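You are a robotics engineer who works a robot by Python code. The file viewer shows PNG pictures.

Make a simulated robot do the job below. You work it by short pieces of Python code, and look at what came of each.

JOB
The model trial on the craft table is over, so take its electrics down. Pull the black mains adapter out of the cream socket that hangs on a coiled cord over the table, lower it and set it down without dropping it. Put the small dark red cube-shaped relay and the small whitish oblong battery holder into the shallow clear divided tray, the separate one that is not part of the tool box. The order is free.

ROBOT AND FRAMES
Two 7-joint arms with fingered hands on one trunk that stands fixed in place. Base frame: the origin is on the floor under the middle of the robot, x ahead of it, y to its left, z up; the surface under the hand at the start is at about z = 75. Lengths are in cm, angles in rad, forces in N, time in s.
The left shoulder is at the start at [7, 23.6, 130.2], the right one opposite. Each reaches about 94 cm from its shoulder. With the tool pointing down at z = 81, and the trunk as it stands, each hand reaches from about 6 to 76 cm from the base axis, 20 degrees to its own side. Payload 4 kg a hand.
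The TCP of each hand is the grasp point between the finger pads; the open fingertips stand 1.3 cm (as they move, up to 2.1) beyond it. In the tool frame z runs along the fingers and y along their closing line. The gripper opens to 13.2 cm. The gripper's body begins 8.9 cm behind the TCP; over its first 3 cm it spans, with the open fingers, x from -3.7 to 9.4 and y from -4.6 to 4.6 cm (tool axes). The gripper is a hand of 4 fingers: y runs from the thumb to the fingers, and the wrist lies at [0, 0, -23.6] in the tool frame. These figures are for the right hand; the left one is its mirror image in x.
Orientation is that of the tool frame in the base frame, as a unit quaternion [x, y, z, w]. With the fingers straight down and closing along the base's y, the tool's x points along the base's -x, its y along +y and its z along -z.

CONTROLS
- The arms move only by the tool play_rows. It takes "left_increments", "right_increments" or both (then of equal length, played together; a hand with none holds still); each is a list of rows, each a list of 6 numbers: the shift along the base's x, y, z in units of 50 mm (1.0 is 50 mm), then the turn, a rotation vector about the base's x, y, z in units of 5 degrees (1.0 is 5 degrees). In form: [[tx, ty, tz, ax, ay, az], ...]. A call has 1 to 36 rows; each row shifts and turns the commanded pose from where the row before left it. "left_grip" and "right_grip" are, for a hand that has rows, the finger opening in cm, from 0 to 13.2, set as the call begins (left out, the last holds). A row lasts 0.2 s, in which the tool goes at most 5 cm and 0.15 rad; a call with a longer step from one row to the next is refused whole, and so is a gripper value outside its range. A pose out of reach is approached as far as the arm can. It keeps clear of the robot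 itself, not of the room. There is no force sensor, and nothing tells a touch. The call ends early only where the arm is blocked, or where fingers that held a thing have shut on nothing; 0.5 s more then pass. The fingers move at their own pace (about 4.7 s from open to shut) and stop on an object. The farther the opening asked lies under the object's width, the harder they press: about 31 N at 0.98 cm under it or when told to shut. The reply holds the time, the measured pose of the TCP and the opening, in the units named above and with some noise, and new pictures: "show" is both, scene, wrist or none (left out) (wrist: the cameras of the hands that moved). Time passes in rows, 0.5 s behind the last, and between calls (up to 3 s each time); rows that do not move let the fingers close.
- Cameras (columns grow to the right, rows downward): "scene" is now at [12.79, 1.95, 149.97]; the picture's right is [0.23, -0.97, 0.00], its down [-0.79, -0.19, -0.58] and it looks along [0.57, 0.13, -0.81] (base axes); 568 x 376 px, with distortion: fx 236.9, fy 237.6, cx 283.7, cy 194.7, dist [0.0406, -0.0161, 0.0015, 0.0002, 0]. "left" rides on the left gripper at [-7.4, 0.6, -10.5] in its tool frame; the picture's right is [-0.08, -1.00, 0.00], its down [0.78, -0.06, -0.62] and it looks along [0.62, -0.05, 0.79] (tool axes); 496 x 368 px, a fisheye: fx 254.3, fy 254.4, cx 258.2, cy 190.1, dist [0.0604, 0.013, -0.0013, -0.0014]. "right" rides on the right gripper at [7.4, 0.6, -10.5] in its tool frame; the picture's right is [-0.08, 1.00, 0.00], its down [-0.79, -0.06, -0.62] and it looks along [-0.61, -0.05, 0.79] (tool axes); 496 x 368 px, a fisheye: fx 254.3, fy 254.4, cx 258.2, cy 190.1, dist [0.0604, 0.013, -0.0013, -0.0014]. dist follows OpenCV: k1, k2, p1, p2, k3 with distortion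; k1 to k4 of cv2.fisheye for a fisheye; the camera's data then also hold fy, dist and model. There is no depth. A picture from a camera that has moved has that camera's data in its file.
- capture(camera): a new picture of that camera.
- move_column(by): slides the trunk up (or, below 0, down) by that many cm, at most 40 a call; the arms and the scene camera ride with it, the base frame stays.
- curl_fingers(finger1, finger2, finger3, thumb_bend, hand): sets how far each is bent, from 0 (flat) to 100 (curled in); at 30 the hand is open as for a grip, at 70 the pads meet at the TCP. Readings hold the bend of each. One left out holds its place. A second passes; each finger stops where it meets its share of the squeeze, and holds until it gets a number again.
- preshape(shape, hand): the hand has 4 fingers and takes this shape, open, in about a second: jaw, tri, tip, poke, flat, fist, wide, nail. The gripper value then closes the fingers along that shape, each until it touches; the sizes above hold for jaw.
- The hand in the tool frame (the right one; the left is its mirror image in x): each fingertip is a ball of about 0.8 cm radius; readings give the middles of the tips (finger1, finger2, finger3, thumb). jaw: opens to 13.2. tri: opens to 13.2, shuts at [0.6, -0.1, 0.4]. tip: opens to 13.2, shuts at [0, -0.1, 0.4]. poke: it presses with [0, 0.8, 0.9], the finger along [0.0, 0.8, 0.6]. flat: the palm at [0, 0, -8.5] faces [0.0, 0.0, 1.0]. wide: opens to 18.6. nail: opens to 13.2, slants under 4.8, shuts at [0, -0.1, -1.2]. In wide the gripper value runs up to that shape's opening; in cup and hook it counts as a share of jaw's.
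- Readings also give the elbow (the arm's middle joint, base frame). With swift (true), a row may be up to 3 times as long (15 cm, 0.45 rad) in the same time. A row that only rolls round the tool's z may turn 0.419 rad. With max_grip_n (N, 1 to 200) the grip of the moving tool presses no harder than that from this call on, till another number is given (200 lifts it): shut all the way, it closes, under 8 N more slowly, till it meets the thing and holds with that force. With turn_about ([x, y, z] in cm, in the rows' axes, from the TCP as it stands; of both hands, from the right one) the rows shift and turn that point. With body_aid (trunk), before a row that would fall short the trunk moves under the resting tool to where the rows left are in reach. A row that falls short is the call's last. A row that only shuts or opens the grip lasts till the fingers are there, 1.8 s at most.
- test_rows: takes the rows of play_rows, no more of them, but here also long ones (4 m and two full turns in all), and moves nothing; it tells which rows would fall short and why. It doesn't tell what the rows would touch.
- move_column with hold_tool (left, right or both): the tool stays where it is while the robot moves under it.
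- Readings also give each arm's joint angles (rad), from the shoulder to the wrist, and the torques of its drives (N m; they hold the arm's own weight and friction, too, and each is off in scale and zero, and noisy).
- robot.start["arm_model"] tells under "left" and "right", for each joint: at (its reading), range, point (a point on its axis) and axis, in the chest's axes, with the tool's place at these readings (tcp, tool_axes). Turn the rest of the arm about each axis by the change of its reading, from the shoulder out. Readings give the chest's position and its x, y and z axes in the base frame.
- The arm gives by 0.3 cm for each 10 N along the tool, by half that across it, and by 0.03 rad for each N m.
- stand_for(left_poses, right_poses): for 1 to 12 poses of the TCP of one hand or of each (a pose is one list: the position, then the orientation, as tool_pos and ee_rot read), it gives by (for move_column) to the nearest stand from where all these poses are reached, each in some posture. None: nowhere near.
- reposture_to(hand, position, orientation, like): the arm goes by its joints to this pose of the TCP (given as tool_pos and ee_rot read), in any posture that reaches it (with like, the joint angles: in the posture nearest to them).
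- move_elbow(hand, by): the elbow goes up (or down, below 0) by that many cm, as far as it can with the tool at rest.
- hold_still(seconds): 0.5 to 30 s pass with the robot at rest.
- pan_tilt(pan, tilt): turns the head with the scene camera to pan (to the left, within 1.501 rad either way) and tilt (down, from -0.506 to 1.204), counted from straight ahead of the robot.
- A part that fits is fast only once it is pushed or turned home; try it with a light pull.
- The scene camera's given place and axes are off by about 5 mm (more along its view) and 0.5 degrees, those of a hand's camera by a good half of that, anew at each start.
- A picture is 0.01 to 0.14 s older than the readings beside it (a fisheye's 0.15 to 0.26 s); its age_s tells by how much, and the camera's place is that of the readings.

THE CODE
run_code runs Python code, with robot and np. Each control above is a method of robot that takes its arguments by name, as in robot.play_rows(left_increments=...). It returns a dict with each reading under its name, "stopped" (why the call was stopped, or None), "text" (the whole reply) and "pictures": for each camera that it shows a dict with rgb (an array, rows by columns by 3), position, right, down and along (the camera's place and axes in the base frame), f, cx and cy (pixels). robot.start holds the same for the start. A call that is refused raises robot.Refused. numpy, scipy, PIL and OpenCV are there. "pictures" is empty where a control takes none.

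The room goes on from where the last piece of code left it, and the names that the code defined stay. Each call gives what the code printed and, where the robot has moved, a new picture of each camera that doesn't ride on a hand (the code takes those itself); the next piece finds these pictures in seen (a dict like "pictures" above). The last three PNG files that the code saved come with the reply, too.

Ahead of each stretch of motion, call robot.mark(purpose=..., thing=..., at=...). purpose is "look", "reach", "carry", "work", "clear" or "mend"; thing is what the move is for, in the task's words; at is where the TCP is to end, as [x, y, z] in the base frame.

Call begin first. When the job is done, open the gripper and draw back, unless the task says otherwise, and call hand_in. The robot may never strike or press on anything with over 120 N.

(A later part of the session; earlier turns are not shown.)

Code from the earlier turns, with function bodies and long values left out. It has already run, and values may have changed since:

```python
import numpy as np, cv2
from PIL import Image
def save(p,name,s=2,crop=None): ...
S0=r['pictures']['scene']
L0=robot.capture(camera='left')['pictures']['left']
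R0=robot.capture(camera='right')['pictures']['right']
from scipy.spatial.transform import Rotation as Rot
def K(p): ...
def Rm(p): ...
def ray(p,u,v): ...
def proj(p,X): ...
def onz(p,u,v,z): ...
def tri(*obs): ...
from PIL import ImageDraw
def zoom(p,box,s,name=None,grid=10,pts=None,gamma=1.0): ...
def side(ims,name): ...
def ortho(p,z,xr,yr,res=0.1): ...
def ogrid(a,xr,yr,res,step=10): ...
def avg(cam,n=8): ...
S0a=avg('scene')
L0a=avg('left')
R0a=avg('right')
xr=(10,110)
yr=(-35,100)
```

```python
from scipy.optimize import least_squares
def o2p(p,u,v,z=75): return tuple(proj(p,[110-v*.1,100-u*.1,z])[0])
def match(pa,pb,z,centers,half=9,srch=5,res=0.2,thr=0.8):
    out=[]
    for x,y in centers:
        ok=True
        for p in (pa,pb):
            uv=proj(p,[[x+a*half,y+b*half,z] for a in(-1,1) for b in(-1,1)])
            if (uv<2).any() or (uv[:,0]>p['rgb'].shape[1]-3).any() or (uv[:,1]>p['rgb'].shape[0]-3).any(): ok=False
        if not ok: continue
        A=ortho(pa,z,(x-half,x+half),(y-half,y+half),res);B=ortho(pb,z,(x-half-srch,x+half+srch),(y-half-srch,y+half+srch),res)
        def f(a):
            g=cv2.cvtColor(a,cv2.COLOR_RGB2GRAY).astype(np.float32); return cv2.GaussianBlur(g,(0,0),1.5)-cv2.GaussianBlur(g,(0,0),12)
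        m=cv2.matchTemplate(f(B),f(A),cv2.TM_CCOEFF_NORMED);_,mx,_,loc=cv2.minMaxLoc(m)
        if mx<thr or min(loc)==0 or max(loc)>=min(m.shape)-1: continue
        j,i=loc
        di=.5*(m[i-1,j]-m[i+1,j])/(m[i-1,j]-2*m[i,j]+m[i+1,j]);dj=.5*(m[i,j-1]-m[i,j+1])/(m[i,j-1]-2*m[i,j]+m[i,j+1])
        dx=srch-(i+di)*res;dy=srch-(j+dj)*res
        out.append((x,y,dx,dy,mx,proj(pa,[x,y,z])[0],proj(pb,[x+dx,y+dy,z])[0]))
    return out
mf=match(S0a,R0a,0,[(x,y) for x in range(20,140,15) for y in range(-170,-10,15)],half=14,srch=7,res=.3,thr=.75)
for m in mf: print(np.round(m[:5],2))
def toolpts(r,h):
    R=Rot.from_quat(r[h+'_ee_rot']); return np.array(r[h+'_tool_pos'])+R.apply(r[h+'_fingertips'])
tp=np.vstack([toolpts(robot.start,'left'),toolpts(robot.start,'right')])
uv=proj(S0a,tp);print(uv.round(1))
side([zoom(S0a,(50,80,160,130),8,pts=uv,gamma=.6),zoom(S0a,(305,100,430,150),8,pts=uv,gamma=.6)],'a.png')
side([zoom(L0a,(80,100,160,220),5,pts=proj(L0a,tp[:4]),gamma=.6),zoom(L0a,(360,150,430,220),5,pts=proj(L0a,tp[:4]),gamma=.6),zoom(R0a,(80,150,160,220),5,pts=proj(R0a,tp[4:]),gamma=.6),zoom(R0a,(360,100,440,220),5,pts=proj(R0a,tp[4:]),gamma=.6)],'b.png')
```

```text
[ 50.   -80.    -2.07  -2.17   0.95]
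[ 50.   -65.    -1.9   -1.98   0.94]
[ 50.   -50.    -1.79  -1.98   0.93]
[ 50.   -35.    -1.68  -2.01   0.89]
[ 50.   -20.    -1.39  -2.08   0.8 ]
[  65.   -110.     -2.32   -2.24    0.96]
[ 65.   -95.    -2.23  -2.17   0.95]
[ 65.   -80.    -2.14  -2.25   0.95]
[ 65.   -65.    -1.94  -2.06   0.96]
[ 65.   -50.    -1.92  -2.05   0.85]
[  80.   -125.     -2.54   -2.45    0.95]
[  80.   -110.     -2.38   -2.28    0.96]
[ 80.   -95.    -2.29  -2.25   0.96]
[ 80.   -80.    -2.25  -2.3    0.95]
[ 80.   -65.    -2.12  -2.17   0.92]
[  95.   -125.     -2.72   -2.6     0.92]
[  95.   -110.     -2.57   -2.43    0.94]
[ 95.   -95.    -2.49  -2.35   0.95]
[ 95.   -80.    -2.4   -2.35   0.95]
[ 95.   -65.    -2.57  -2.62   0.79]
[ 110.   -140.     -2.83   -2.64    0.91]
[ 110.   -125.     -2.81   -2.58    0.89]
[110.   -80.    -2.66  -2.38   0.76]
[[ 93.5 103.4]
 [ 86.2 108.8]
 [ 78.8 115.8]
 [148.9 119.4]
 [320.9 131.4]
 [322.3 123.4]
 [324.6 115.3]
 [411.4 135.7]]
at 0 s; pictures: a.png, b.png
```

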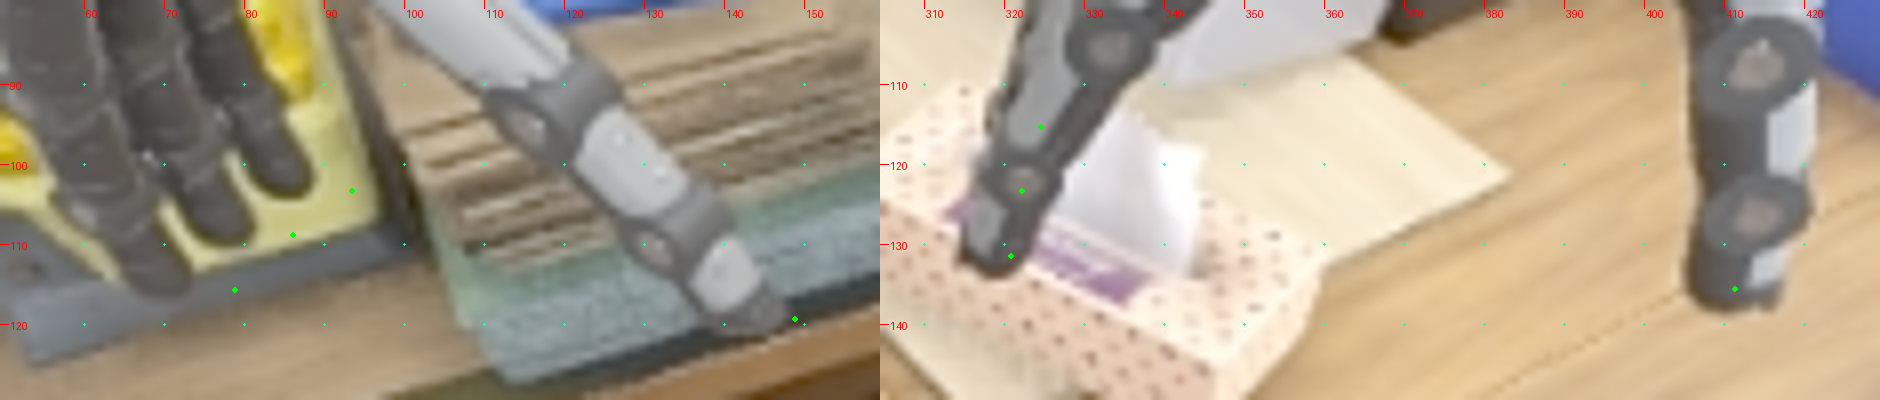

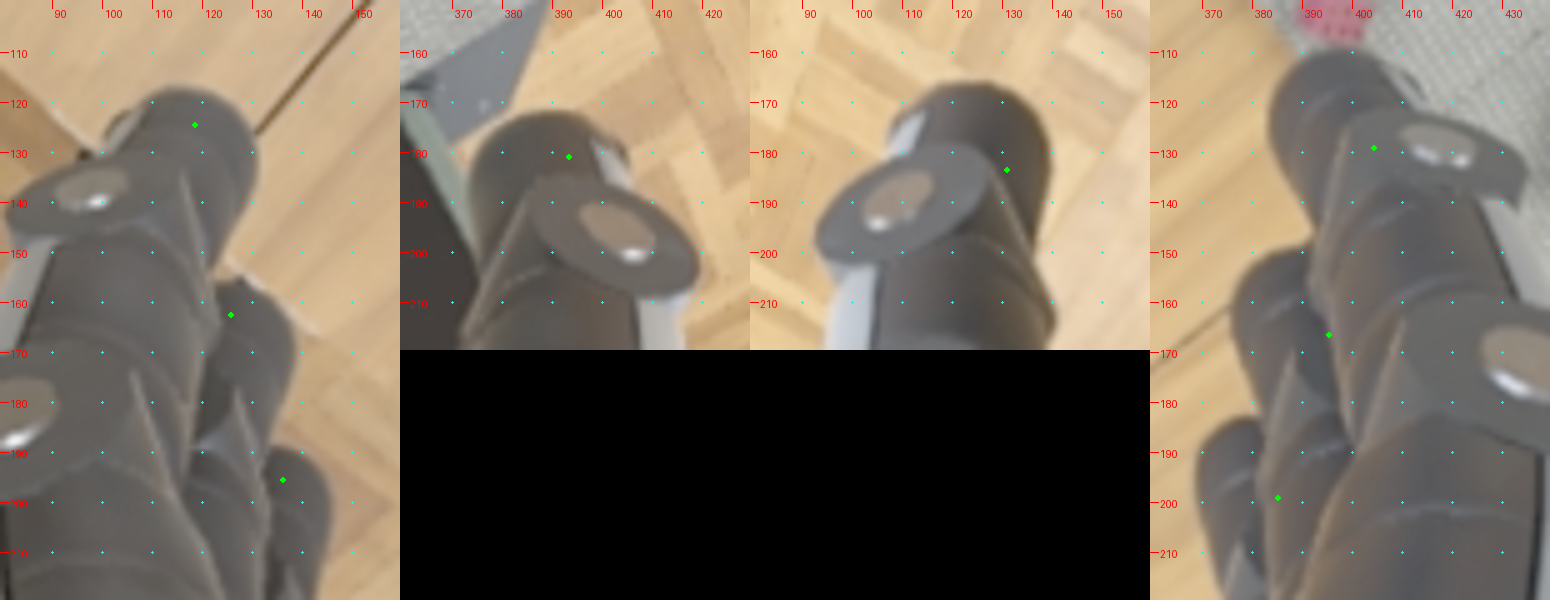

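```python
def corr(p,c):
    q=dict(p);R=Rm(p);U,_,Vt=np.linalg.svd(R);R=U@Vt
    q['position']=np.array(p['position'])+R@c[:3];R2=R@Rot.from_rotvec(c[3:]).as_matrix()
    q['right'],q['down'],q['along']=R2.T;return q
tipobs=[('S',0,84.5,100.3),('S',1,77.3,106.2),('S',2,69.2,112.3),('S',3,142.5,117),('S',4,319,130.2),('S',7,410,133.7),
('L',0,116,132),('L',1,124.8,168.5),('L',2,133.7,201),('L',3,389.5,188),('R',7,123.5,182),('R',4,398.3,124.3),('R',5,389.5,162.5),('R',6,380.7,195)]
P0={'S':S0a,'L':L0a,'R':R0a}
feat=[ # level, obs in ortho px
('t',dict(S=(862,146),R=(884,162))),('t',dict(S=(22,572),L=(48,571))),
('m',dict(S=(953,706),R=(966,716),L=(970,713))),('b',dict(S=(353,715),L=(376,720))),('b',dict(S=(309,721),L=(333,728))),
('b',dict(S=(950,192),R=(970,209))),('b',dict(S=(793,537),R=(805,547),L=(801,541))),('b',dict(S=(326,659),L=(353,664)))]
obs=[(l,{k:o2p(P0[k],*v) for k,v in d.items()}) for l,d in feat]
obs+=[('f',{'S':m[5],'R':m[6]}) for m in mf if m[4]>.9]
obs+=[('h',dict(S=(212.5,202),R=(429,77.3),L=(316.2,29))),('h',dict(S=(217.5,197.7),R=(423,84.8),L=(323.5,19))),('h',dict(S=(228.7,206.5),R=(407,72.6),L=(345.3,36.5))),('h',dict(S=(224.3,212),R=(413,65),L=(338.6,45.8)))]
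for a,b in [((303.5,181.8),(307.5,139.5)),((365.3,165.3),(223.5,188.5)),((389,198),(182,146.5)),((321,218),(269,83.5))]: obs.append(('r',dict(S=a,R=b)))
obs[-1][1]['L']=o2p(L0a,1059,545)
for a,b in [((327,195),(267,126)),((344.5,189.7),(243.5,141.5)),((361.3,185.2),(222.3,155.5))]: obs.append(('d',dict(S=a,R=b)))
lev=['t','m','b','h','r','d']
X0=np.array([onz(S0a,*o['S'],0 if l=='f' else 75)[:2] for l,o in obs])
def res(x,v=False):
    C={k:x[6*i:6*i+6] for i,k in enumerate('SLR')};Z=dict(zip(lev,x[18:24]));Z['f']=0;X=x[24:].reshape(-1,2)
    P={k:corr(P0[k],C[k]) for k in C};r=[]
    for k in C:
        s=1 if k=='S' else .6; r+=list(C[k][:3]/(np.array([.5,.5,.8])*s))+list(C[k][3:]/(.009*s))
    for k,i,u,w in tipobs:
        e=proj(P[k],tp[i])[0]-[u,w]; r+=list(e/(1 if k=='S' else 2.5))
        if v: print(k,i,e.round(1))
    for (l,o),xy in zip(obs,X):
        for k,uv in o.items():
            e=proj(P[k],[*xy,Z[l]])[0]-uv; r+=list(e/(.3 if l=='f' else .6))
            if v and np.abs(e).max()>.7: print(l,k,xy.round(1),e.round(1))
    r.append((Z['t']-75)/.7)
    return np.array(r)
sol=least_squares(res,np.r_[np.zeros(18),[75,75.5,75.3,77,79,78],X0.ravel()],x_scale='jac')
res(sol.x,True);CAL={n:sol.x[6*i:6*i+6] for i,n in enumerate(['scene','left','right'])}
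print({k:v.round(4) for k,v in CAL.items()});print(dict(zip(lev,sol.x[18:24].round(2))))
for (l,o),xy in zip(obs,sol.x[24:].reshape(-1,2)):
    if l!='f':print(l,xy.round(2))
Sc,Lc,Rc=corr(S0a,CAL['scene']),corr(L0a,CAL['left']),corr(R0a,CAL['right'])
print('socket top',tri((Sc,209,47),(Rc,484.5,287)))
print('socket bottom',tri((Sc,216.5,82),(Rc,462,249)))
print('cable exit',tri((Sc,203,85),(Rc,477,238)))
print('relay top c',tri((Sc,239.8,190.6),(Rc,398.2,103.6)))
print('relay corner',tri((Sc,242,195),(Rc,396,97),(Lc,369,9.5)))
print('plug end',onz(Sc,244,142.5,75.3),onz(Sc,222,144,75.3),onz(Sc,213,141,75.3))
```

```text
S 0 [ 0.1 -0.3]
S 1 [-0.4 -0.6]
S 2 [0.  0.4]
S 3 [-0.5 -0.5]
S 4 [-0.7 -1. ]
S 7 [-0.  0.]
L 0 [ 0.7 -0.4]
L 1 [-0.3  0.1]
L 2 [ 1.5 -0.5]
L 3 [-0.2 -3. ]
R 7 [ 0.2 -2.8]
R 4 [-0.2 -0.1]
R 5 [ 0.1 -0.1]
R 6 [-1.2  0.6]
b S [37.9 66.3] [-0.   0.7]
b S [55.9 19.7] [-1.1 -0.4]
b S [44.1 64.4] [0.8 0.4]
h S [51.5 31.7] [-0.7 -1. ]
{'scene': array([ 0.0129, -0.0791,  0.8036, -0.0058,  0.0131,  0.0015]), 'left': array([ 0.1927, -0.2989, -0.1914, -0.0019, -0.0014,  0.0052]), 'right': array([ 0.4134,  0.1166,  0.0978, -0.008 ,  0.0009, -0.002 ])}
{'t': np.float64(74.48), 'm': np.float64(76.08), 'b': np.float64(75.54), 'h': np.float64(77.51), 'r': np.float64(79.16), 'd': np.float64(79.19)}
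t [95.25 12.29]
t [53.36 95.25]
m [39.07  3.63]
b [38.56 62.07]
b [37.86 66.31]
b [89.61  3.47]
b [55.93 19.71]
b [44.06 64.4 ]
h [54.11 36.8 ]
h [56.18 35.65]
h [53.54 30.7 ]
h [51.5  31.74]
r [69.73  6.47]
r [ 83.34 -16.07]
r [ 69.3  -24.62]
r [55.53 -2.11]
d [65.61 -3.08]
d [69.33 -9.  ]
d [ 72.83 -14.79]
socket top (array([ 85.74,  41.7 , 115.26]), [0.02, 0.02])
socket bottom (array([ 86.03,  42.05, 104.18]), [0.07, 0.07])
cable exit (array([ 83.88,  46.26, 103.48]), [0.11, 0.11])
relay top c (array([60.94, 29.  , 78.21]), [0.16, 0.16])
relay corner (array([59.25, 27.62, 78.54]), [0.4, 0.37, 0.29])
plug end [88.7660671  36.87557163 75.3       ] [85.51245031 46.0995454  75.3       ] [86.38698821 50.7287169  75.3       ]
at 0 s; pictures: none, as the robot has not moved
```

```python
AM=robot.start['arm_model']
def ori(yaw,pitch,hand='left',roll=0):
    # tool z heads at yaw (deg), pitched down by pitch; camera on top / in front
    y,p=np.radians([yaw,pitch]); z=np.array([np.cos(y)*np.cos(p),np.sin(y)*np.cos(p),-np.sin(p)])
    up=np.array([np.cos(y)*np.sin(p),np.sin(y)*np.sin(p),np.cos(p)])
    x=-up if hand=='left' else up
    return Rot.from_matrix(np.stack([x,np.cross(z,x),z],1))*Rot.from_rotvec([0,0,np.radians(roll)])
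CH=np.array(robot.start['chest axes']).T
def fk(h,q,cz=130.11,full=False):
    m=AM[h];T=np.eye(4);pts=[]
    for i in range(7):
        a=np.array(m['axis'][i]);a=a/np.linalg.norm(a);p=np.array(m['point'][i]);R=Rot.from_rotvec(a*(q[i]-m['at'][i])).as_matrix()
        pts.append(T[:3,:3]@p+T[:3,3]);E=np.eye(4);E[:3,:3]=R;E[:3,3]=p-R@p;T=T@E
    c=np.array([.4,.08,cz]);P=CH@(T[:3,:3]@m['tcp']+T[:3,3])+c;R=Rot.from_matrix(CH@T[:3,:3]@np.array(m['tool_axes']).T)
    return (P,R,[CH@p+c for p in pts]) if full else (P,R)
def ik(h,P,R,q0,cz=130.11,w=.05):
    rg=np.array(AM[h]['range']);q0=np.clip(q0,rg[:,0]+.021,rg[:,1]-.021)
    def f(q):
        p,r=fk(h,q,cz);return np.r_[p-P,30*(r*R.inv()).as_rotvec(),w*(q-q0)]
    s=least_squares(f,q0,bounds=(rg[:,0]+.02,rg[:,1]-.02));return s.x,np.linalg.norm(s.fun[:6])
qL=np.array(robot.start['left_joint angles']);qR=np.array(robot.start['right_joint angles'])
print(fk('left',qL)[0],fk('right',qR)[0],ori(0,90).as_quat())
def pose(p,R): return [float(v) for v in p]+[float(v) for v in R.as_quat()]
LP=[((53.8,33.7,77.2),ori(62,90)),((60.2,-2.3,77),ori(68,90)),((60.7,28.7,77.4),ori(75,90)),((67.4,2,77),ori(75,90)),((86,42,110),ori(0,0)),((73,28,110),ori(-25,0))]
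RP=[((73,28,102),ori(40,25,'right')),((71,21,76.5),ori(40,25,'right')),((52,-25,108),ori(30,30,'right'))]
print(robot.stand_for(left_poses=[pose(*a) for a in LP],right_poses=[pose(*a) for a in RP])['text'])
for cz in (130,122,115):
    print(cz);q=qL
    for P,R in LP:
        q,e=ik('left',np.array(P),R,q,cz);print('L',P,q.round(2),round(e,2),fk('left',q,cz,True)[2][3].round(0))
    q=np.array([1.2,.2,-.8,1.2,0,0,0])
    for P,R in RP:
        q,e=ik('right',np.array(P),R,q,cz);print('R',P,q.round(2),round(e,2),fk('right',q,cz,True)[2][3].round(0))
side([zoom(S0a,(192,70,236,104),20,gamma=.45),zoom(R0a,(448,220,486,262),20,gamma=.45)],'a.png')
```

```text
[ 47.31624004  47.09470816 118.59422798] [ 47.92034924  -4.57191425 123.58134436] [0.000000e+00 1.000000e+00 0.000000e+00 3.061617e-17]
by: -30.0
130
L (53.8, 33.7, 77.2) [-1.13  2.55  0.2   1.78 -0.34  0.13 -1.03] 8.11 [ 35.  42. 140.]
L (60.2, -2.3, 77) [-1.13  2.55  0.65  1.99 -0.47  0.02 -0.68] 26.1 [ 35.  41. 140.]
L (60.7, 28.7, 77.4) [-1.13  2.55  0.32  1.73 -0.4   0.16 -0.79] 12.14 [ 35.  42. 140.]
L (67.4, 2, 77) [-1.13  2.55  0.62  1.87 -0.45  0.07 -0.63] 26.44 [ 35.  41. 140.]
L (86, 42, 110) [-1.13  2.55  0.12  1.38  0.54 -0.65 -2.35] 4.88 [ 35.  43. 140.]
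L (73, 28, 110) [-1.13  2.55 -0.02  1.67  1.15 -0.49 -2.81] 1.96 [ 34.  43. 139.]
R (73, 28, 102) [ 0.71 -0.38 -0.59  1.   -0.09 -0.64  1.73] 0.0 [ 30.  -9. 108.]
R (71, 21, 76.5) [ 0.77 -0.38 -0.88  0.18 -0.    0.15  1.98] 0.63 [ 30.  -9. 109.]
R (52, -25, 108) [ 1.39  0.52 -1.66  0.05 -1.45  1.3   1.82] 26.74 [ 38. -38. 124.]
122
L (53.8, 33.7, 77.2) [-1.13  2.55  0.34  1.71 -0.54  0.23 -1.05] 2.06 [ 35.  42. 132.]
L (60.2, -2.3, 77) [-1.13  2.55  0.78  1.97 -0.59  0.07 -0.65] 21.73 [ 35.  41. 133.]
L (60.7, 28.7, 77.4) [-1.13  2.55  0.46  1.66 -0.58  0.25 -0.81] 6.77 [ 35.  42. 132.]
L (67.4, 2, 77) [-1.13  2.55  0.74  1.84 -0.57  0.12 -0.62] 22.09 [ 35.  41. 133.]
L (86, 42, 110) [-1.13  2.55  0.17  1.28  0.55 -0.61 -2.35] 0.1 [ 35.  43. 132.]
L (73, 28, 110) [-0.97  2.44  0.04  1.74  1.02 -0.4  -2.82] 0.0 [ 31.  46. 134.]
R (73, 28, 102) [ 0.79 -0.38 -0.57  1.11 -0.15 -0.81  1.82] 0.0 [ 31.  -9. 102.]
R (71, 21, 76.5) [ 0.55 -0.23 -0.64  0.84 -0.1  -0.28  1.72] 0.0 [ 27. -14.  95.]
R (52, -25, 108) [ 0.16  0.68  0.46  2.37 -1.45 -0.31  2.98] 3.56 [ 14. -46.  97.]
115
L (53.8, 33.7, 77.2) [-1.12  2.43  0.6   1.69 -0.88  0.26 -1.15] 0.0 [ 33.  45. 125.]
L (60.2, -2.3, 77) [-1.13  2.55  0.91  1.94 -0.72  0.12 -0.62] 18.68 [ 35.  41. 126.]
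L (60.7, 28.7, 77.4) [-1.13  2.55  0.62  1.58 -0.81  0.33 -0.87] 3.18 [ 35.  41. 125.]
L (67.4, 2, 77) [-1.13  2.55  0.86  1.81 -0.7   0.17 -0.61] 19.06 [ 35.  41. 126.]
L (86, 42, 110) [-0.96  2.55  0.14  1.34  0.46 -0.55 -2.31] 0.0 [ 33.  43. 129.]
L (73, 28, 110) [-0.76  2.43  0.02  1.81  0.87 -0.36 -2.73] 0.0 [ 27.  46. 132.]
R (73, 28, 102) [ 0.91 -0.38 -0.56  1.15 -0.26 -0.92  1.96] 0.0 [34. -9. 98.]
R (71, 21, 76.5) [ 0.56 -0.17 -0.69  1.09 -0.13 -0.48  1.83] 0.0 [ 27. -16.  88.]
R (52, -25, 108) [ 0.28  0.77  0.47  2.31 -1.45 -0.19  2.98] 7.02 [ 16. -49.  93.]
at 0 s; pictures: scene, a.png
```

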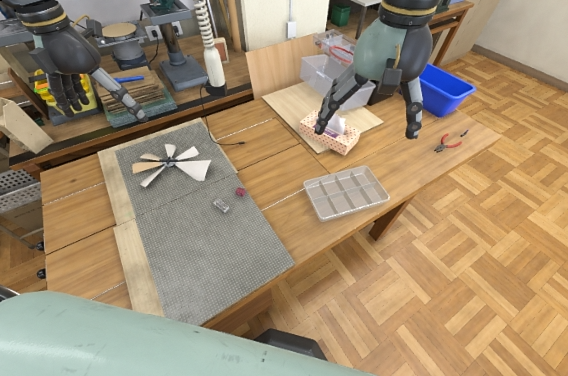

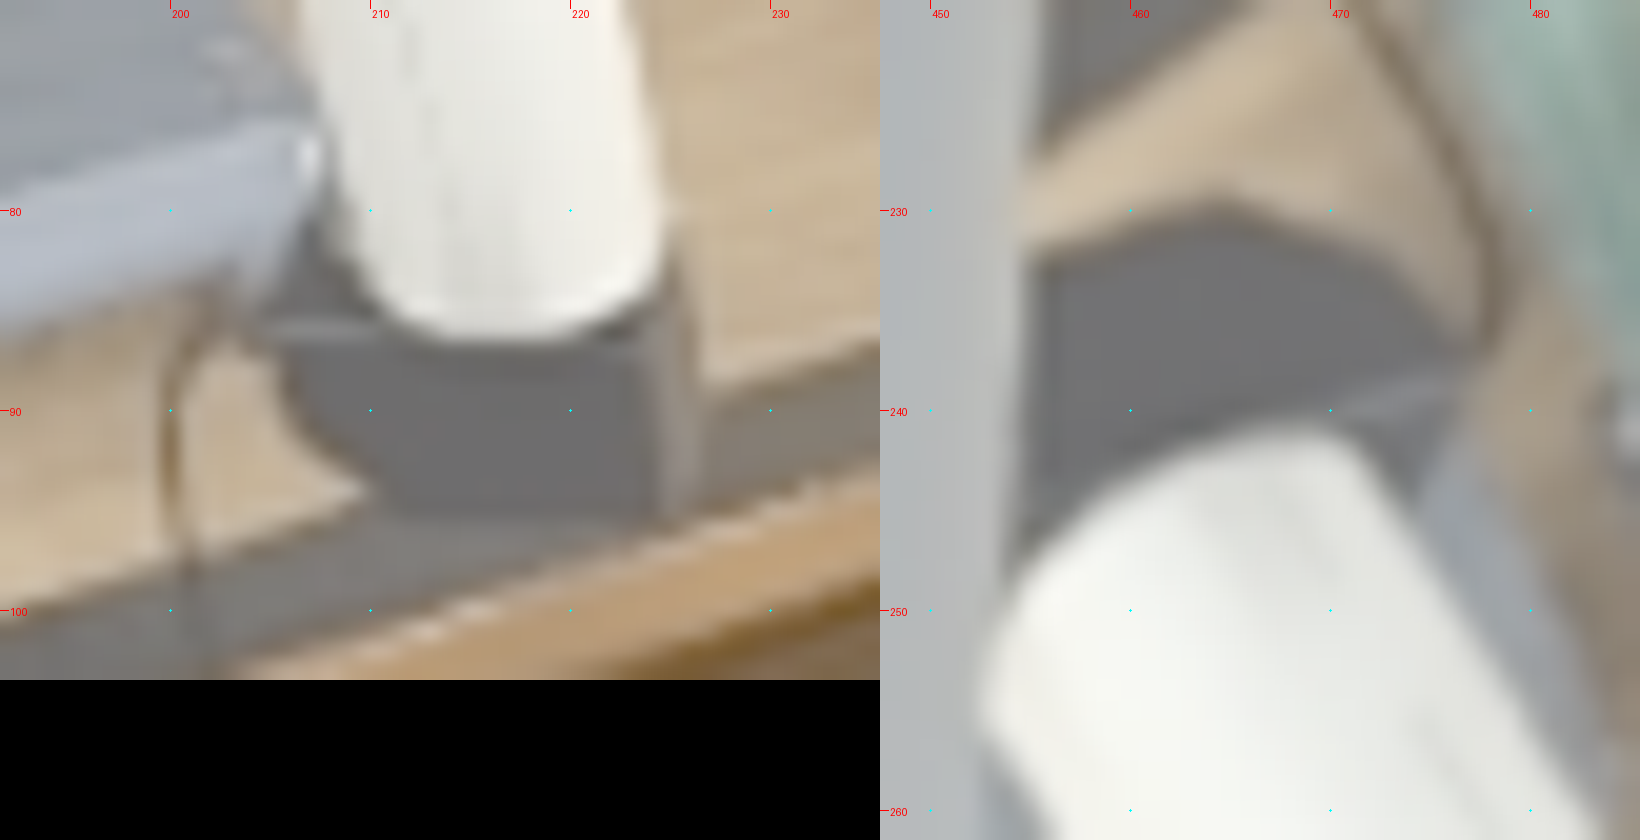

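```python
for uv in [(204.5,86),(223.5,86.7),(225.5,82),(207,81)]: print(onz(Sc,*uv,104).round(1))
print(tri((Sc,204.5,86),(Rc,476.5,238.3)),tri((Sc,210.7,95),(Rc,464.5,229.7)),tri((Sc,206,90.3),(Rc,472.8,232.5)))
rng=np.random.default_rng(0)
def allik(h,P,R,cz,n=14):
    rg=np.array(AM[h]['range']);out=[]
    for i in range(n):
        q,e=ik(h,np.array(P),R,rng.uniform(rg[:,0],rg[:,1]),cz,w=.01)
        if e<.05: out.append((round(float(np.minimum(q-rg[:,0],rg[:,1]-q).min()),2),q.round(2),fk(h,q,cz,True)[2][3].round(0)))
    return sorted(out,key=lambda a:-a[0])
LP=[((53.8,33.7,77.2),ori(62,90)),((60.2,-2.3,77),ori(68,90)),((60.7,28.7,77.4),ori(75,90)),((67.4,2,77),ori(75,90)),((86,42,110),ori(15,0)),((73,28,110),ori(-38,0))]
for cz in (122,112,102):
    print(cz)
    for P,R in LP:
        print(' ',P)
        for a in allik('left',P,R,cz)[:3]: print('     ',*a)
```

```text
[ 82.8  45.1 104. ]
[ 84.1  38.8 104. ]
[ 87.   39.1 104. ]
[ 86.   45.5 104. ]
(array([ 83.21,  45.34, 103.82]), [0.05, 0.05]) (array([ 83.98,  44.37, 100.14]), [0.01, 0.01]) (array([ 82.95,  45.09, 102.3 ]), [0.08, 0.08])
122
  (53.8, 33.7, 77.2)
      0.15 [ 1.34  0.88 -1.64  1.5  -1.31 -0.13 -1.45] [ 31.  48. 116.]
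      0.04 [ 0.32  0.02  0.28  1.65 -0.16 -1.97  2.53] [21. 25. 90.]
      0.02 [ 1.86 -0.18  2.55  1.62  0.64  0.25 -0.33] [ 41.  19. 129.]
  (60.2, -2.3, 77)
      0.27 [ 1.52 -0.13 -2.08  0.88 -1.14  0.27 -0.88] [ 41.  16. 119.]
      0.12 [ 0.61 -0.29 -0.25  1.11 -0.39 -1.78 -2.77] [28. 13. 97.]
      0.02 [ 0.79 -0.38 -0.53  0.75  1.33 -1.71  2.06] [ 31.   9. 102.]
  (60.7, 28.7, 77.4)
      0.4 [ 1.61  0.57 -2.13  1.26 -1.07  0.19 -1.1 ] [ 38.  40. 121.]
      0.15 [ 1.38  0.62 -1.68  1.18 -1.31 -0.06 -1.28] [ 36.  41. 116.]
      0.13 [ 1.36  0.62 -1.64  1.17 -1.33 -0.08 -1.29] [ 36.  41. 116.]
  (67.4, 2, 77)
      0.1 [ 0.85 -0.3  -0.28  0.71  0.49 -1.61  2.79] [ 34.  12. 103.]
      0.07 [ 0.83 -0.28 -0.27  0.75  0.34 -1.62  2.93] [ 34.  13. 102.]
      0.05 [ 0.91 -0.35 -0.23  0.59  0.75 -1.54  2.55] [ 34.  11. 105.]
  (86, 42, 110)
      0.61 [ 0.65  0.21  0.06  1.36  0.09 -0.47  1.66] [30. 31. 97.]
      0.46 [ 0.68  0.06  0.26  1.36  0.02 -0.46  1.44] [31. 26. 97.]
      0.31 [ 0.73 -0.09  0.46  1.36 -0.04 -0.46  1.22] [32. 22. 98.]
  (73, 28, 110)
      0.5 [ 0.48  0.82 -0.17  1.62 -0.61  0.16  2.5 ] [ 21.  48. 102.]
      0.45 [ 0.5   0.87 -0.25  1.63 -0.53  0.18  2.55] [ 21.  50. 103.]
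      0.44 [ 0.5   0.49  0.22  1.55 -1.02 -0.03  2.24] [24. 41. 97.]
112
  (53.8, 33.7, 77.2)
      0.06 [ 1.65  0.91 -1.8   1.63 -1.4   0.04 -1.34] [ 31.  49. 113.]
      0.03 [ 2.09  0.72 -2.53  1.72 -0.93  0.3  -1.15] [ 32.  45. 123.]
      0.02 [ 1.91 -0.38  2.2   1.7   1.04  0.25 -0.21] [ 39.  13. 121.]
  (60.2, -2.3, 77)
      0.18 [ 1.69 -0.06 -1.96  1.03 -1.28  0.3  -0.84] [ 41.  18. 115.]
  (60.7, 28.7, 77.4)
      0.02 [ 1.59  0.66 -1.72  1.31 -1.45  0.05 -1.19] [ 36.  42. 112.]
      0.02 [ 2.01  0.47 -2.55  1.46 -0.84  0.46 -0.86] [ 37.  38. 123.]
      0.02 [ 2.02 -0.26  2.55  1.48  0.75  0.5   0.09] [ 39.  16. 124.]
  (67.4, 2, 77)
      0.16 [ 1.62 -0.24 -2.22  0.47 -1.28  0.61 -1.05] [ 40.  13. 112.]
      0.14 [ 1.61 -0.26 -2.21  0.42 -1.31  0.6  -1.09] [ 40.  12. 111.]
      0.12 [ 0.9  -0.25 -0.39  0.93  0.53 -1.89  2.8 ] [35. 14. 94.]
  (86, 42, 110)
      0.19 [ 0.95 -0.21  0.61  1.42  0.02 -0.64  0.96] [36. 18. 94.]
      0.1 [ 2.09  0.76 -2.47  1.42  0.   -0.75 -2.52] [ 31.  46. 123.]
      0.02 [ 2.12 -0.21  2.55  1.42 -0.09 -0.7  -0.91] [ 38.  18. 128.]
  (73, 28, 110)
      0.45 [ 0.67  0.62  0.11  1.62 -1.02 -0.06  2.49] [27. 44. 92.]
      0.37 [ 0.68  0.56  0.18  1.6  -1.1  -0.11  2.45] [28. 42. 91.]
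      0.22 [-0.8   2.19  0.29  1.67  0.68  0.1  -2.78] [ 24.  51. 124.]
102
  (53.8, 33.7, 77.2)
      0.02 [-0.73  2.55  0.39  1.78 -0.84  0.53 -1.08] [ 29.  42. 122.]
      0.02 [ 2.34 -0.21  2.55  1.8   0.67  0.58 -0.4 ] [ 33.  18. 124.]
      0.02 [-0.73  2.55  0.39  1.78 -0.84  0.53 -1.08] [ 29.  42. 122.]
  (60.2, -2.3, 77)
      0.02 [ 2.19 -0.21 -2.55  1.3  -0.57  0.84 -0.31] [ 36.  15. 119.]
      0.02 [ 1.83 -0.05 -1.86  1.03 -1.45  0.38 -0.89] [ 41.  19. 110.]
  (60.7, 28.7, 77.4)
      0.12 [ 1.99  0.61 -2.11  1.4  -1.35  0.39 -1.09] [ 35.  41. 113.]
      0.1 [ 1.98  0.62 -2.08  1.4  -1.37  0.37 -1.1 ] [ 35.  41. 112.]
      0.02 [ 2.06 -0.38  2.22  1.45  1.17  0.5   0.29] [ 37.  13. 116.]
  (67.4, 2, 77)
      0.05 [ 1.79 -0.26 -2.25  0.47 -1.42  0.75 -1.12] [ 40.  12. 107.]
      0.02 [ 1.78 -0.38  2.41  0.4   1.45  0.77  1.32] [ 40.  12. 107.]
      0.02 [ 1.99 -0.2  -2.55  0.9  -0.87  0.95 -0.59] [ 39.  15. 113.]
  (86, 42, 110)
      0.71 [ 1.06  0.61 -0.41  1.4  -0.09 -0.82  2.29] [34. 42. 90.]
      0.4 [ 1.19  0.77 -0.7   1.39 -0.15 -0.8   2.6 ] [32. 46. 94.]
      0.33 [ 1.23  0.8  -0.77  1.39 -0.16 -0.79  2.67] [32. 47. 96.]
  (73, 28, 110)
      0.3 [ 0.93  0.74 -0.04  1.59 -1.03 -0.06  2.7 ] [29. 47. 89.]
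      0.11 [ 1.01  1.   -0.43  1.64 -0.7   0.11  2.89] [25. 52. 94.]
      0.02 [ 1.37 -0.29  0.87  1.58  1.08 -1.99 -0.47] [41. 16. 97.]
at 0 s; pictures: none, as the robot has not moved
```

```python
def ikm(h,P,R,q0,cz):
    rg=np.array(AM[h]['range']);q0=np.clip(q0,rg[:,0]+.011,rg[:,1]-.011);P=np.array(P,float)
    def f(q):
        p,r=fk(h,q,cz);m=np.minimum(q-rg[:,0],rg[:,1]-q);return np.r_[p-P,30*(r*R.inv()).as_rotvec(),.3*np.exp(-m/.25),.005*(q-q0)]
    s=least_squares(f,q0,bounds=(rg[:,0]+.01,rg[:,1]-.01),max_nfev=150);q=s.x
    return q,round(float(np.linalg.norm(s.fun[:6])),2),round(float(np.minimum(q-rg[:,0],rg[:,1]-q).min()),2)
LP=[((53,35,92),ori(62,90)),((53.8,33.7,77.2),ori(62,90)),((60.2,-2.3,86),ori(68,90)),((60.2,-2.3,77),ori(68,90)),((60.7,28.7,77.4),ori(80,90)),((67.4,2,86),ori(90,90)),((67.4,2,77),ori(90,90)),((63.8,-8.2,77),ori(90,90)),((73,38.5,110),ori(15,0)),((86,42,110),ori(15,0)),((74,26,110),ori(-38,0,roll=-10))]
for cz in (121,118,115):
    print(cz);q=np.array([1.6,.57,-2.13,1.26,-1.07,.19,-1.1])
    for P,R in LP:
        q,e,m=ikm('left',P,R,q,cz);print('L',P,q.round(2),e,m,fk('left',q,cz,True)[2][3].round(0))
cz=118
for P in [(76,30,102),(74,26,102),(74,22,102),(70,24,102),(78,24,102),(73,18,77)]:
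    for yaw in (40,55):
        for pit in (20,30):
            q,e,m=ikm('right',P,ori(yaw,pit,'right'),np.array([.8,-.3,-.57,1.1,-.15,-.8,1.8]),cz);print('R',P,yaw,pit,q.round(2),e,m,fk('right',q,cz,True)[2][3].round(0))
```

```text
121
L (53, 35, 92) [ 2.09  0.87 -2.28  1.74 -1.23  0.28 -1.26] 0.0 0.24 [ 29.  48. 131.]
L (53.8, 33.7, 77.2) [ 1.65  0.83 -2.12  1.57 -1.09  0.06 -1.32] 0.0 0.38 [ 33.  47. 122.]
L (60.2, -2.3, 86) [ 1.78 -0.1  -2.16  1.1  -1.1   0.46 -0.71] 0.0 0.31 [ 41.  18. 127.]
L (60.2, -2.3, 77) [ 1.56 -0.13 -2.12  0.92 -1.11  0.31 -0.83] 0.0 0.27 [ 41.  16. 119.]
L (60.7, 28.7, 77.4) [ 1.63  0.57 -2.13  1.28 -1.08  0.19 -1.01] 0.0 0.39 [ 38.  40. 121.]
L (67.4, 2, 86) [ 1.68 -0.21 -2.32  0.63 -1.15  0.68 -0.63] 0.02 0.19 [ 41.  14. 123.]
L (67.4, 2, 77) [ 1.49 -0.29 -2.5   0.44 -0.98  0.74 -0.57] 0.07 0.06 [ 39.  12. 116.]
L (63.8, -8.2, 77) [ 1.57 -0.39 -2.54  0.64 -0.82  0.71 -0.24] 1.14 0.01 [ 38.   9. 118.]
L (73, 38.5, 110) [ 2.03  0.99 -2.56  1.91  0.5  -1.07 -2.99] 0.57 0.01 [ 27.  51. 128.]
L (86, 42, 110) [ 1.8   0.81 -2.3   1.36  0.24 -0.79 -2.76] 0.0 0.24 [ 32.  47. 125.]
L (74, 26, 110) [ 1.82  1.08 -2.31  1.62  0.53  0.14 -2.88] 0.01 0.13 [ 25.  53. 124.]
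118
L (53, 35, 92) [ 2.18  0.85 -2.31  1.74 -1.25  0.33 -1.26] 0.0 0.21 [ 28.  48. 130.]
L (53.8, 33.7, 77.2) [ 1.74  0.84 -2.15  1.61 -1.11  0.1  -1.29] 0.0 0.35 [ 32.  47. 121.]
L (60.2, -2.3, 86) [ 1.85 -0.09 -2.17  1.13 -1.1   0.51 -0.69] 0.0 0.31 [ 40.  18. 126.]
L (60.2, -2.3, 77) [ 1.64 -0.11 -2.14  1.   -1.11  0.36 -0.78] 0.0 0.29 [ 41.  17. 119.]
L (60.7, 28.7, 77.4) [ 1.7   0.58 -2.15  1.33 -1.1   0.23 -0.98] 0.0 0.37 [ 37.  40. 120.]
L (67.4, 2, 86) [ 1.75 -0.2  -2.32  0.68 -1.16  0.71 -0.62] 0.01 0.21 [ 40.  14. 122.]
L (67.4, 2, 77) [ 1.55 -0.26 -2.41  0.5  -1.07  0.69 -0.62] 0.03 0.14 [ 40.  13. 115.]
L (63.8, -8.2, 77) [ 1.63 -0.39 -2.52  0.67 -0.86  0.74 -0.24] 0.76 0.01 [ 38.   9. 117.]
L (73, 38.5, 110) [ 2.09  1.03 -2.52  1.94  0.41 -1.06 -2.98] 0.04 0.02 [ 25.  52. 126.]
L (86, 42, 110) [ 1.86  0.82 -2.29  1.39  0.17 -0.78 -2.74] 0.0 0.26 [ 32.  47. 123.]
L (74, 26, 110) [ 1.88  1.1  -2.29  1.66  0.46  0.14 -2.86] 0.0 0.14 [ 25.  53. 122.]
115
L (53, 35, 92) [ 2.26  0.84 -2.34  1.74 -1.28  0.4  -1.27] 0.0 0.19 [ 28.  48. 129.]
L (53.8, 33.7, 77.2) [ 1.83  0.84 -2.18  1.65 -1.14  0.14 -1.27] 0.0 0.32 [ 32.  48. 120.]
L (60.2, -2.3, 86) [ 1.92 -0.09 -2.18  1.16 -1.1   0.57 -0.68] 0.0 0.31 [ 40.  18. 125.]
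L (60.2, -2.3, 77) [ 1.71 -0.1  -2.15  1.06 -1.11  0.41 -0.74] 0.0 0.3 [ 41.  17. 118.]
L (60.7, 28.7, 77.4) [ 1.78  0.59 -2.18  1.37 -1.12  0.27 -0.96] 0.0 0.35 [ 37.  41. 120.]
L (67.4, 2, 86) [ 1.81 -0.19 -2.34  0.71 -1.17  0.76 -0.61] 0.01 0.21 [ 40.  15. 121.]
L (67.4, 2, 77) [ 1.62 -0.23 -2.35  0.56 -1.12  0.67 -0.64] 0.02 0.17 [ 40.  13. 114.]
L (63.8, -8.2, 77) [ 1.69 -0.39 -2.5   0.69 -0.89  0.78 -0.25] 0.45 0.01 [ 38.   8. 116.]
L (73, 38.5, 110) [ 2.14  1.07 -2.45  1.96  0.24 -1.05 -2.92] 0.03 0.08 [ 24.  53. 123.]
L (86, 42, 110) [ 1.92  0.84 -2.27  1.41  0.1  -0.77 -2.73] 0.0 0.27 [ 31.  48. 122.]
L (74, 26, 110) [ 1.94  1.12 -2.26  1.68  0.38  0.14 -2.84] 0.0 0.16 [ 24.  54. 119.]
R (76, 30, 102) 40 20 [ 1.19 -0.22 -1.09  0.93 -0.28 -0.55  2.6 ] 0.0 0.18 [ 38. -13. 107.]
R (76, 30, 102) 40 30 [ 1.3  -0.31 -0.98  0.75 -0.53 -0.6   2.66] 0.01 0.09 [ 39. -11. 111.]
R (76, 30, 102) 55 20 [ 1.27 -0.19 -1.08  0.78 -0.48 -0.18  2.58] 0.0 0.21 [ 40. -14. 110.]
R (76, 30, 102) 55 30 [ 1.43 -0.3  -1.09  0.54 -0.67 -0.17  2.64] 0.01 0.1 [ 39. -11. 115.]
R (74, 26, 102) 40 20 [ 1.07 -0.1  -0.99  1.19 -0.32 -0.66  2.53] 0.0 0.3 [ 38. -18. 103.]
R (74, 26, 102) 40 30 [ 1.15 -0.18 -0.87  1.06 -0.59 -0.76  2.61] 0.0 0.22 [ 39. -15. 106.]
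R (74, 26, 102) 55 20 [ 1.14 -0.06 -0.95  1.06 -0.55 -0.33  2.52] 0.0 0.34 [ 39. -19. 105.]
R (74, 26, 102) 55 30 [ 1.26 -0.14 -0.91  0.91 -0.76 -0.4   2.58] 0.0 0.27 [ 40. -16. 109.]
R (74, 22, 102) 40 20 [ 1.   -0.02 -0.9   1.3  -0.38 -0.69  2.49] 0.0 0.38 [ 37. -20. 101.]
R (74, 22, 102) 40 30 [ 1.08 -0.11 -0.78  1.19 -0.65 -0.81  2.57] 0.0 0.29 [ 38. -18. 104.]
R (74, 22, 102) 55 20 [ 1.08  0.01 -0.85  1.17 -0.63 -0.36  2.48] 0.0 0.42 [ 39. -22. 103.]
R (74, 22, 102) 55 30 [ 1.19 -0.06 -0.81  1.03 -0.84 -0.46  2.55] 0.0 0.34 [ 40. -19. 107.]
R (70, 24, 102) 40 20 [ 0.96 -0.03 -0.95  1.42 -0.33 -0.79  2.49] 0.0 0.37 [ 36. -20. 100.]
R (70, 24, 102) 40 30 [ 1.01 -0.13 -0.79  1.31 -0.64 -0.92  2.59] 0.0 0.27 [ 37. -17. 102.]
R (70, 24, 102) 55 20 [ 1.01  0.01 -0.85  1.31 -0.62 -0.48  2.5 ] 0.0 0.41 [ 37. -22. 101.]
R (70, 24, 102) 55 30 [ 1.1  -0.07 -0.78  1.19 -0.85 -0.59  2.58] 0.0 0.33 [ 39. -19. 105.]
R (78, 24, 102) 40 20 [ 1.13 -0.1  -0.97  1.04 -0.35 -0.55  2.53] 0.0 0.3 [ 39. -18. 105.]
R (78, 24, 102) 40 30 [ 1.23 -0.18 -0.88  0.89 -0.59 -0.63  2.59] 0.0 0.22 [ 39. -15. 109.]
R (78, 24, 102) 55 20 [ 1.23 -0.07 -0.97  0.87 -0.56 -0.18  2.51] 0.0 0.33 [ 40. -18. 108.]
R (78, 24, 102) 55 30 [ 1.37 -0.16 -0.98  0.67 -0.74 -0.21  2.56] 0.0 0.24 [ 41. -16. 113.]
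R (73, 18, 77) 40 20 [ 0.78  0.03 -1.19  0.99  0.02 -0.24  2.36] 0.0 0.43 [ 32. -22.  94.]
R (73, 18, 77) 40 30 [ 0.83  0.01 -1.12  1.   -0.19 -0.41  2.39] 0.0 0.41 [ 34. -21.  96.]
R (73, 18, 77) 55 20 [ 0.88  0.04 -1.18  0.84 -0.23  0.07  2.33] 0.0 0.45 [ 35. -22.  97.]
R (73, 18, 77) 55 30 [ 0.94  0.02 -1.15  0.84 -0.41 -0.1   2.37] 0.0 0.42 [ 36. -22.  99.]
at 0 s; pictures: none, as the robot has not moved
```

```python
from scipy.spatial.transform import Slerp
from scipy.interpolate import PchipInterpolator
qT,e,m=ikm('left',(53.8,33.7,102),ori(62,90),np.array([2.1,.85,-2.3,1.74,-1.25,.33,-1.26]),130.11);print(qT.round(3),e,m)
for s in np.linspace(0,1,9):
    p,R,pts=fk('left',qL+(qT-qL)*s,130.11,True);print(p.round(0),R.as_matrix()[:,2].round(2),pts[3].round(0))
CMD={h:(np.array(robot.start[h+'_tool_pos']),Rot.from_quat(robot.start[h+'_ee_rot'])) for h in('left','right')}
def path(h,wps,n=None,v=3.2,w=.11,start=None,ease=True):
    # smooth path from the commanded pose through waypoints [(pos,Rot),...]
    p0,R0_=start or CMD[h];Ps=np.array([p0]+[np.array(a[0],float) for a in wps]);Rs=[R0_]+[a[1] for a in wps]
    d=np.array([max(np.linalg.norm(Ps[i+1]-Ps[i])/v,(Rs[i+1]*Rs[i].inv()).magnitude()/w,1e-3) for i in range(len(wps))])
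    t=np.r_[0,np.cumsum(d)];T=t[-1];t=t/T
    if n is None: n=int(np.ceil(T+1.5))
    sp=np.ones(n)
    if ease and n>=3: sp[0]=sp[-1]=.45
    if ease and n>=6: sp[1]=sp[-2]=.8
    s=np.clip(np.r_[0,np.cumsum(sp)]/sp.sum(),0,1)
    P=PchipInterpolator(t,Ps)(s);R=Slerp(t,Rot.concatenate(Rs))(s)
    return [[float(x) for x in np.r_[(P[i+1]-P[i])/5,np.degrees((R[i+1]*R[i].inv()).as_rotvec())/5]] for i in range(n)]
for P,yaw,pit in [((55,-26,119),55,35),((57,-26,117),45,30),((55,-26,115),70,50)]:
    rows=path('right',[(P,ori(yaw,pit,'right'))],w=.13);print(len(rows),robot.test_rows(right_increments=rows)['text'])
    print(ikm('right',P,ori(yaw,pit,'right'),np.array([1,.5,-.8,1.8,-.8,-.5,2.4]),130))
```

```text
[ 2.104  0.825 -2.279  1.719 -1.224  0.305 -1.24 ] 0.0 0.24
[ 47.  47. 119.] [ 0.  0. -1.] [ 18.  47. 153.]
[ 42.  55. 117.] [ 0.09 -0.1  -0.99] [ 10.  52. 150.]
[ 39.  57. 110.] [ 0.15 -0.24 -0.96] [  6.  56. 143.]
[ 39.  53. 104.] [ 0.16 -0.39 -0.91] [  6.  58. 136.]
[42. 46. 99.] [ 0.12 -0.51 -0.85] [  9.  58. 130.]
[45. 38. 96.] [ 0.03 -0.54 -0.84] [ 15.  57. 128.]
[48. 32. 96.] [-0.05 -0.47 -0.88] [ 22.  55. 129.]
[50. 30. 98.] [-0.07 -0.28 -0.96] [ 27.  52. 134.]
[ 54.  34. 102.] [ 0. -0. -1.] [ 30.  47. 141.]
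20 every row is in reach
right fingertips at the last pose, as now bent (base frame): [[61.9, -29.1, 120.6], [61.2, -30.2, 118.7], [60.4, -31.2, 116.8], [48.9, -21.7, 118.7]]
(array([ 0.70327063,  1.23726082, -0.23878242,  2.01112851, -1.1962147 ,
        0.26953427,  2.90695443]), 0.01, 0.1)
21 right hand would fall short: row 20 (row 20: joint 7 at its end (1 is at the shoulder); short by 0.4 cm and 0.035 rad; another posture of the arm reaches the last pose; with body_aid the robot looks for a place from which the rows are in reach)
right fingertips at the last pose, as now bent (base frame): [[63.1, -30.4, 118.7], [62.3, -31.2, 116.7], [61.5, -32.0, 114.7], [51.7, -20.7, 116.7]]
(array([ 0.42428719,  1.05536114,  0.06201901,  2.08254112, -1.21623884,
        0.01592972,  2.93861328]), 0.01, 0.06)
17 every row is in reach
right fingertips at the last pose, as now bent (base frame): [[62.5, -26.8, 116.2], [61.9, -28.5, 114.7], [61.3, -30.2, 113.2], [47.9, -23.5, 114.7]]
(array([ 1.93229684,  1.22619058, -1.72858004,  1.83257401, -1.07779945,
        0.52539396,  2.73128139]), 0.0, 0.27)
at 0 s; pictures: scene
```

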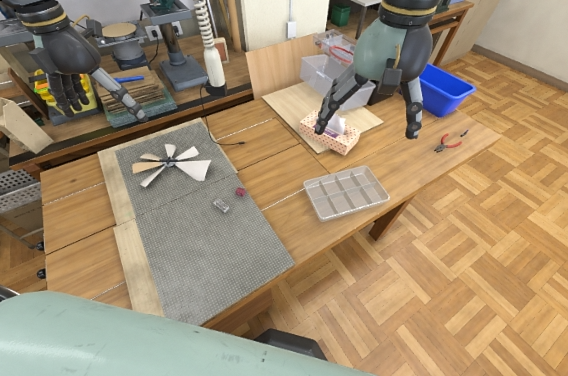

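```python
def brief(r,hs=('left','right')):
    print('t',r['t'],'stopped',r['stopped'],'chest',r['chest position'])
    for h in hs: print(h,r[h+'_tool_pos'],r[h+'_ee_rot'],'gap',r[h+'_finger_gap'],'bend',r[h+'_bend'],'\n  tips',r[h+'_fingertips'],'\n  q',r[h+'_joint angles'],'tau',r[h+'_joint torques'],'elbow',r[h+'_elbow'])
def pic(cam,n=4): return corr(avg(cam,n),CAL[cam])
robot.mark(purpose='reach',thing='battery holder',at=[53.8,33.7,77.3])
r=robot.preshape(shape='tip',hand='left')
r=robot.reposture_to(hand='left',position=[53.8,33.7,102],orientation=[float(x) for x in ori(62,90).as_quat()],like=[float(x) for x in qT]);brief(r,['left'])
if r['stopped'] is None:
    r=robot.move_column(by=-14);brief(r)
L1r=avg('left');S1r=avg('scene');R1r=avg('right')
L1,S1,R1=corr(L1r,CAL['left']),corr(S1r,CAL['scene']),corr(R1r,CAL['right']);r1=r
save(S1,'s.png',3);save(L1,'l.png',2.5);save(R1,'r.png',2.5)
```

```text
t 7.4 stopped None chest [0.47, 0.12, 130.2]
left [53.83, 33.67, 101.97] [-0.516, 0.856, -0.001, -0.002] gap 13.19 bend [0.0, 30.0, 0.0, 30.0] 
  tips [[-2.3, 10.28, -1.19], [-0.05, 7.46, 0.43], [2.23, 10.27, -1.16], [-0.01, -7.61, 0.4]] 
  q [2.114, 0.834, -2.276, 1.74, -1.225, 0.3, -1.225] tau [19.37, -5.47, 8.45, -2.41, 0.01, -0.05, 0.07] elbow [29.66, 47.84, 141.34]
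t 9.6 stopped None chest [0.38, 0.17, 116.21]
left [53.78, 33.63, 88.04] [-0.516, 0.856, -0.001, -0.002] gap 13.19 bend [0.0, 30.0, 0.0, 30.0] 
  tips [[-2.3, 10.28, -1.19], [-0.05, 7.46, 0.43], [2.23, 10.27, -1.16], [-0.01, -7.61, 0.4]] 
  q [2.114, 0.833, -2.279, 1.74, -1.222, 0.3, -1.223] tau [18.56, -6.24, 7.67, -3.51, 0.13, -0.04, -0.03] elbow [29.52, 47.53, 127.24]
right [48.25, -4.33, 109.52] [0.0, 1.0, -0.001, 0.0] gap 13.21 bend [30.0, 30.0, 30.0, 30.0] 
  tips [[2.35, 7.4, 0.41], [0.02, 7.48, 0.51], [-2.31, 7.38, 0.48], [0.04, -7.48, 0.41]] 
  q [2.337, 0.257, -1.836, 1.665, -1.461, 0.726, 1.347] tau [16.8, 3.66, 6.29, -6.37, 0.1, 0.17, -0.11] elbow [32.67, -29.46, 139.46]
at 10 s; pictures: scene, s.png, l.png, r.png
```

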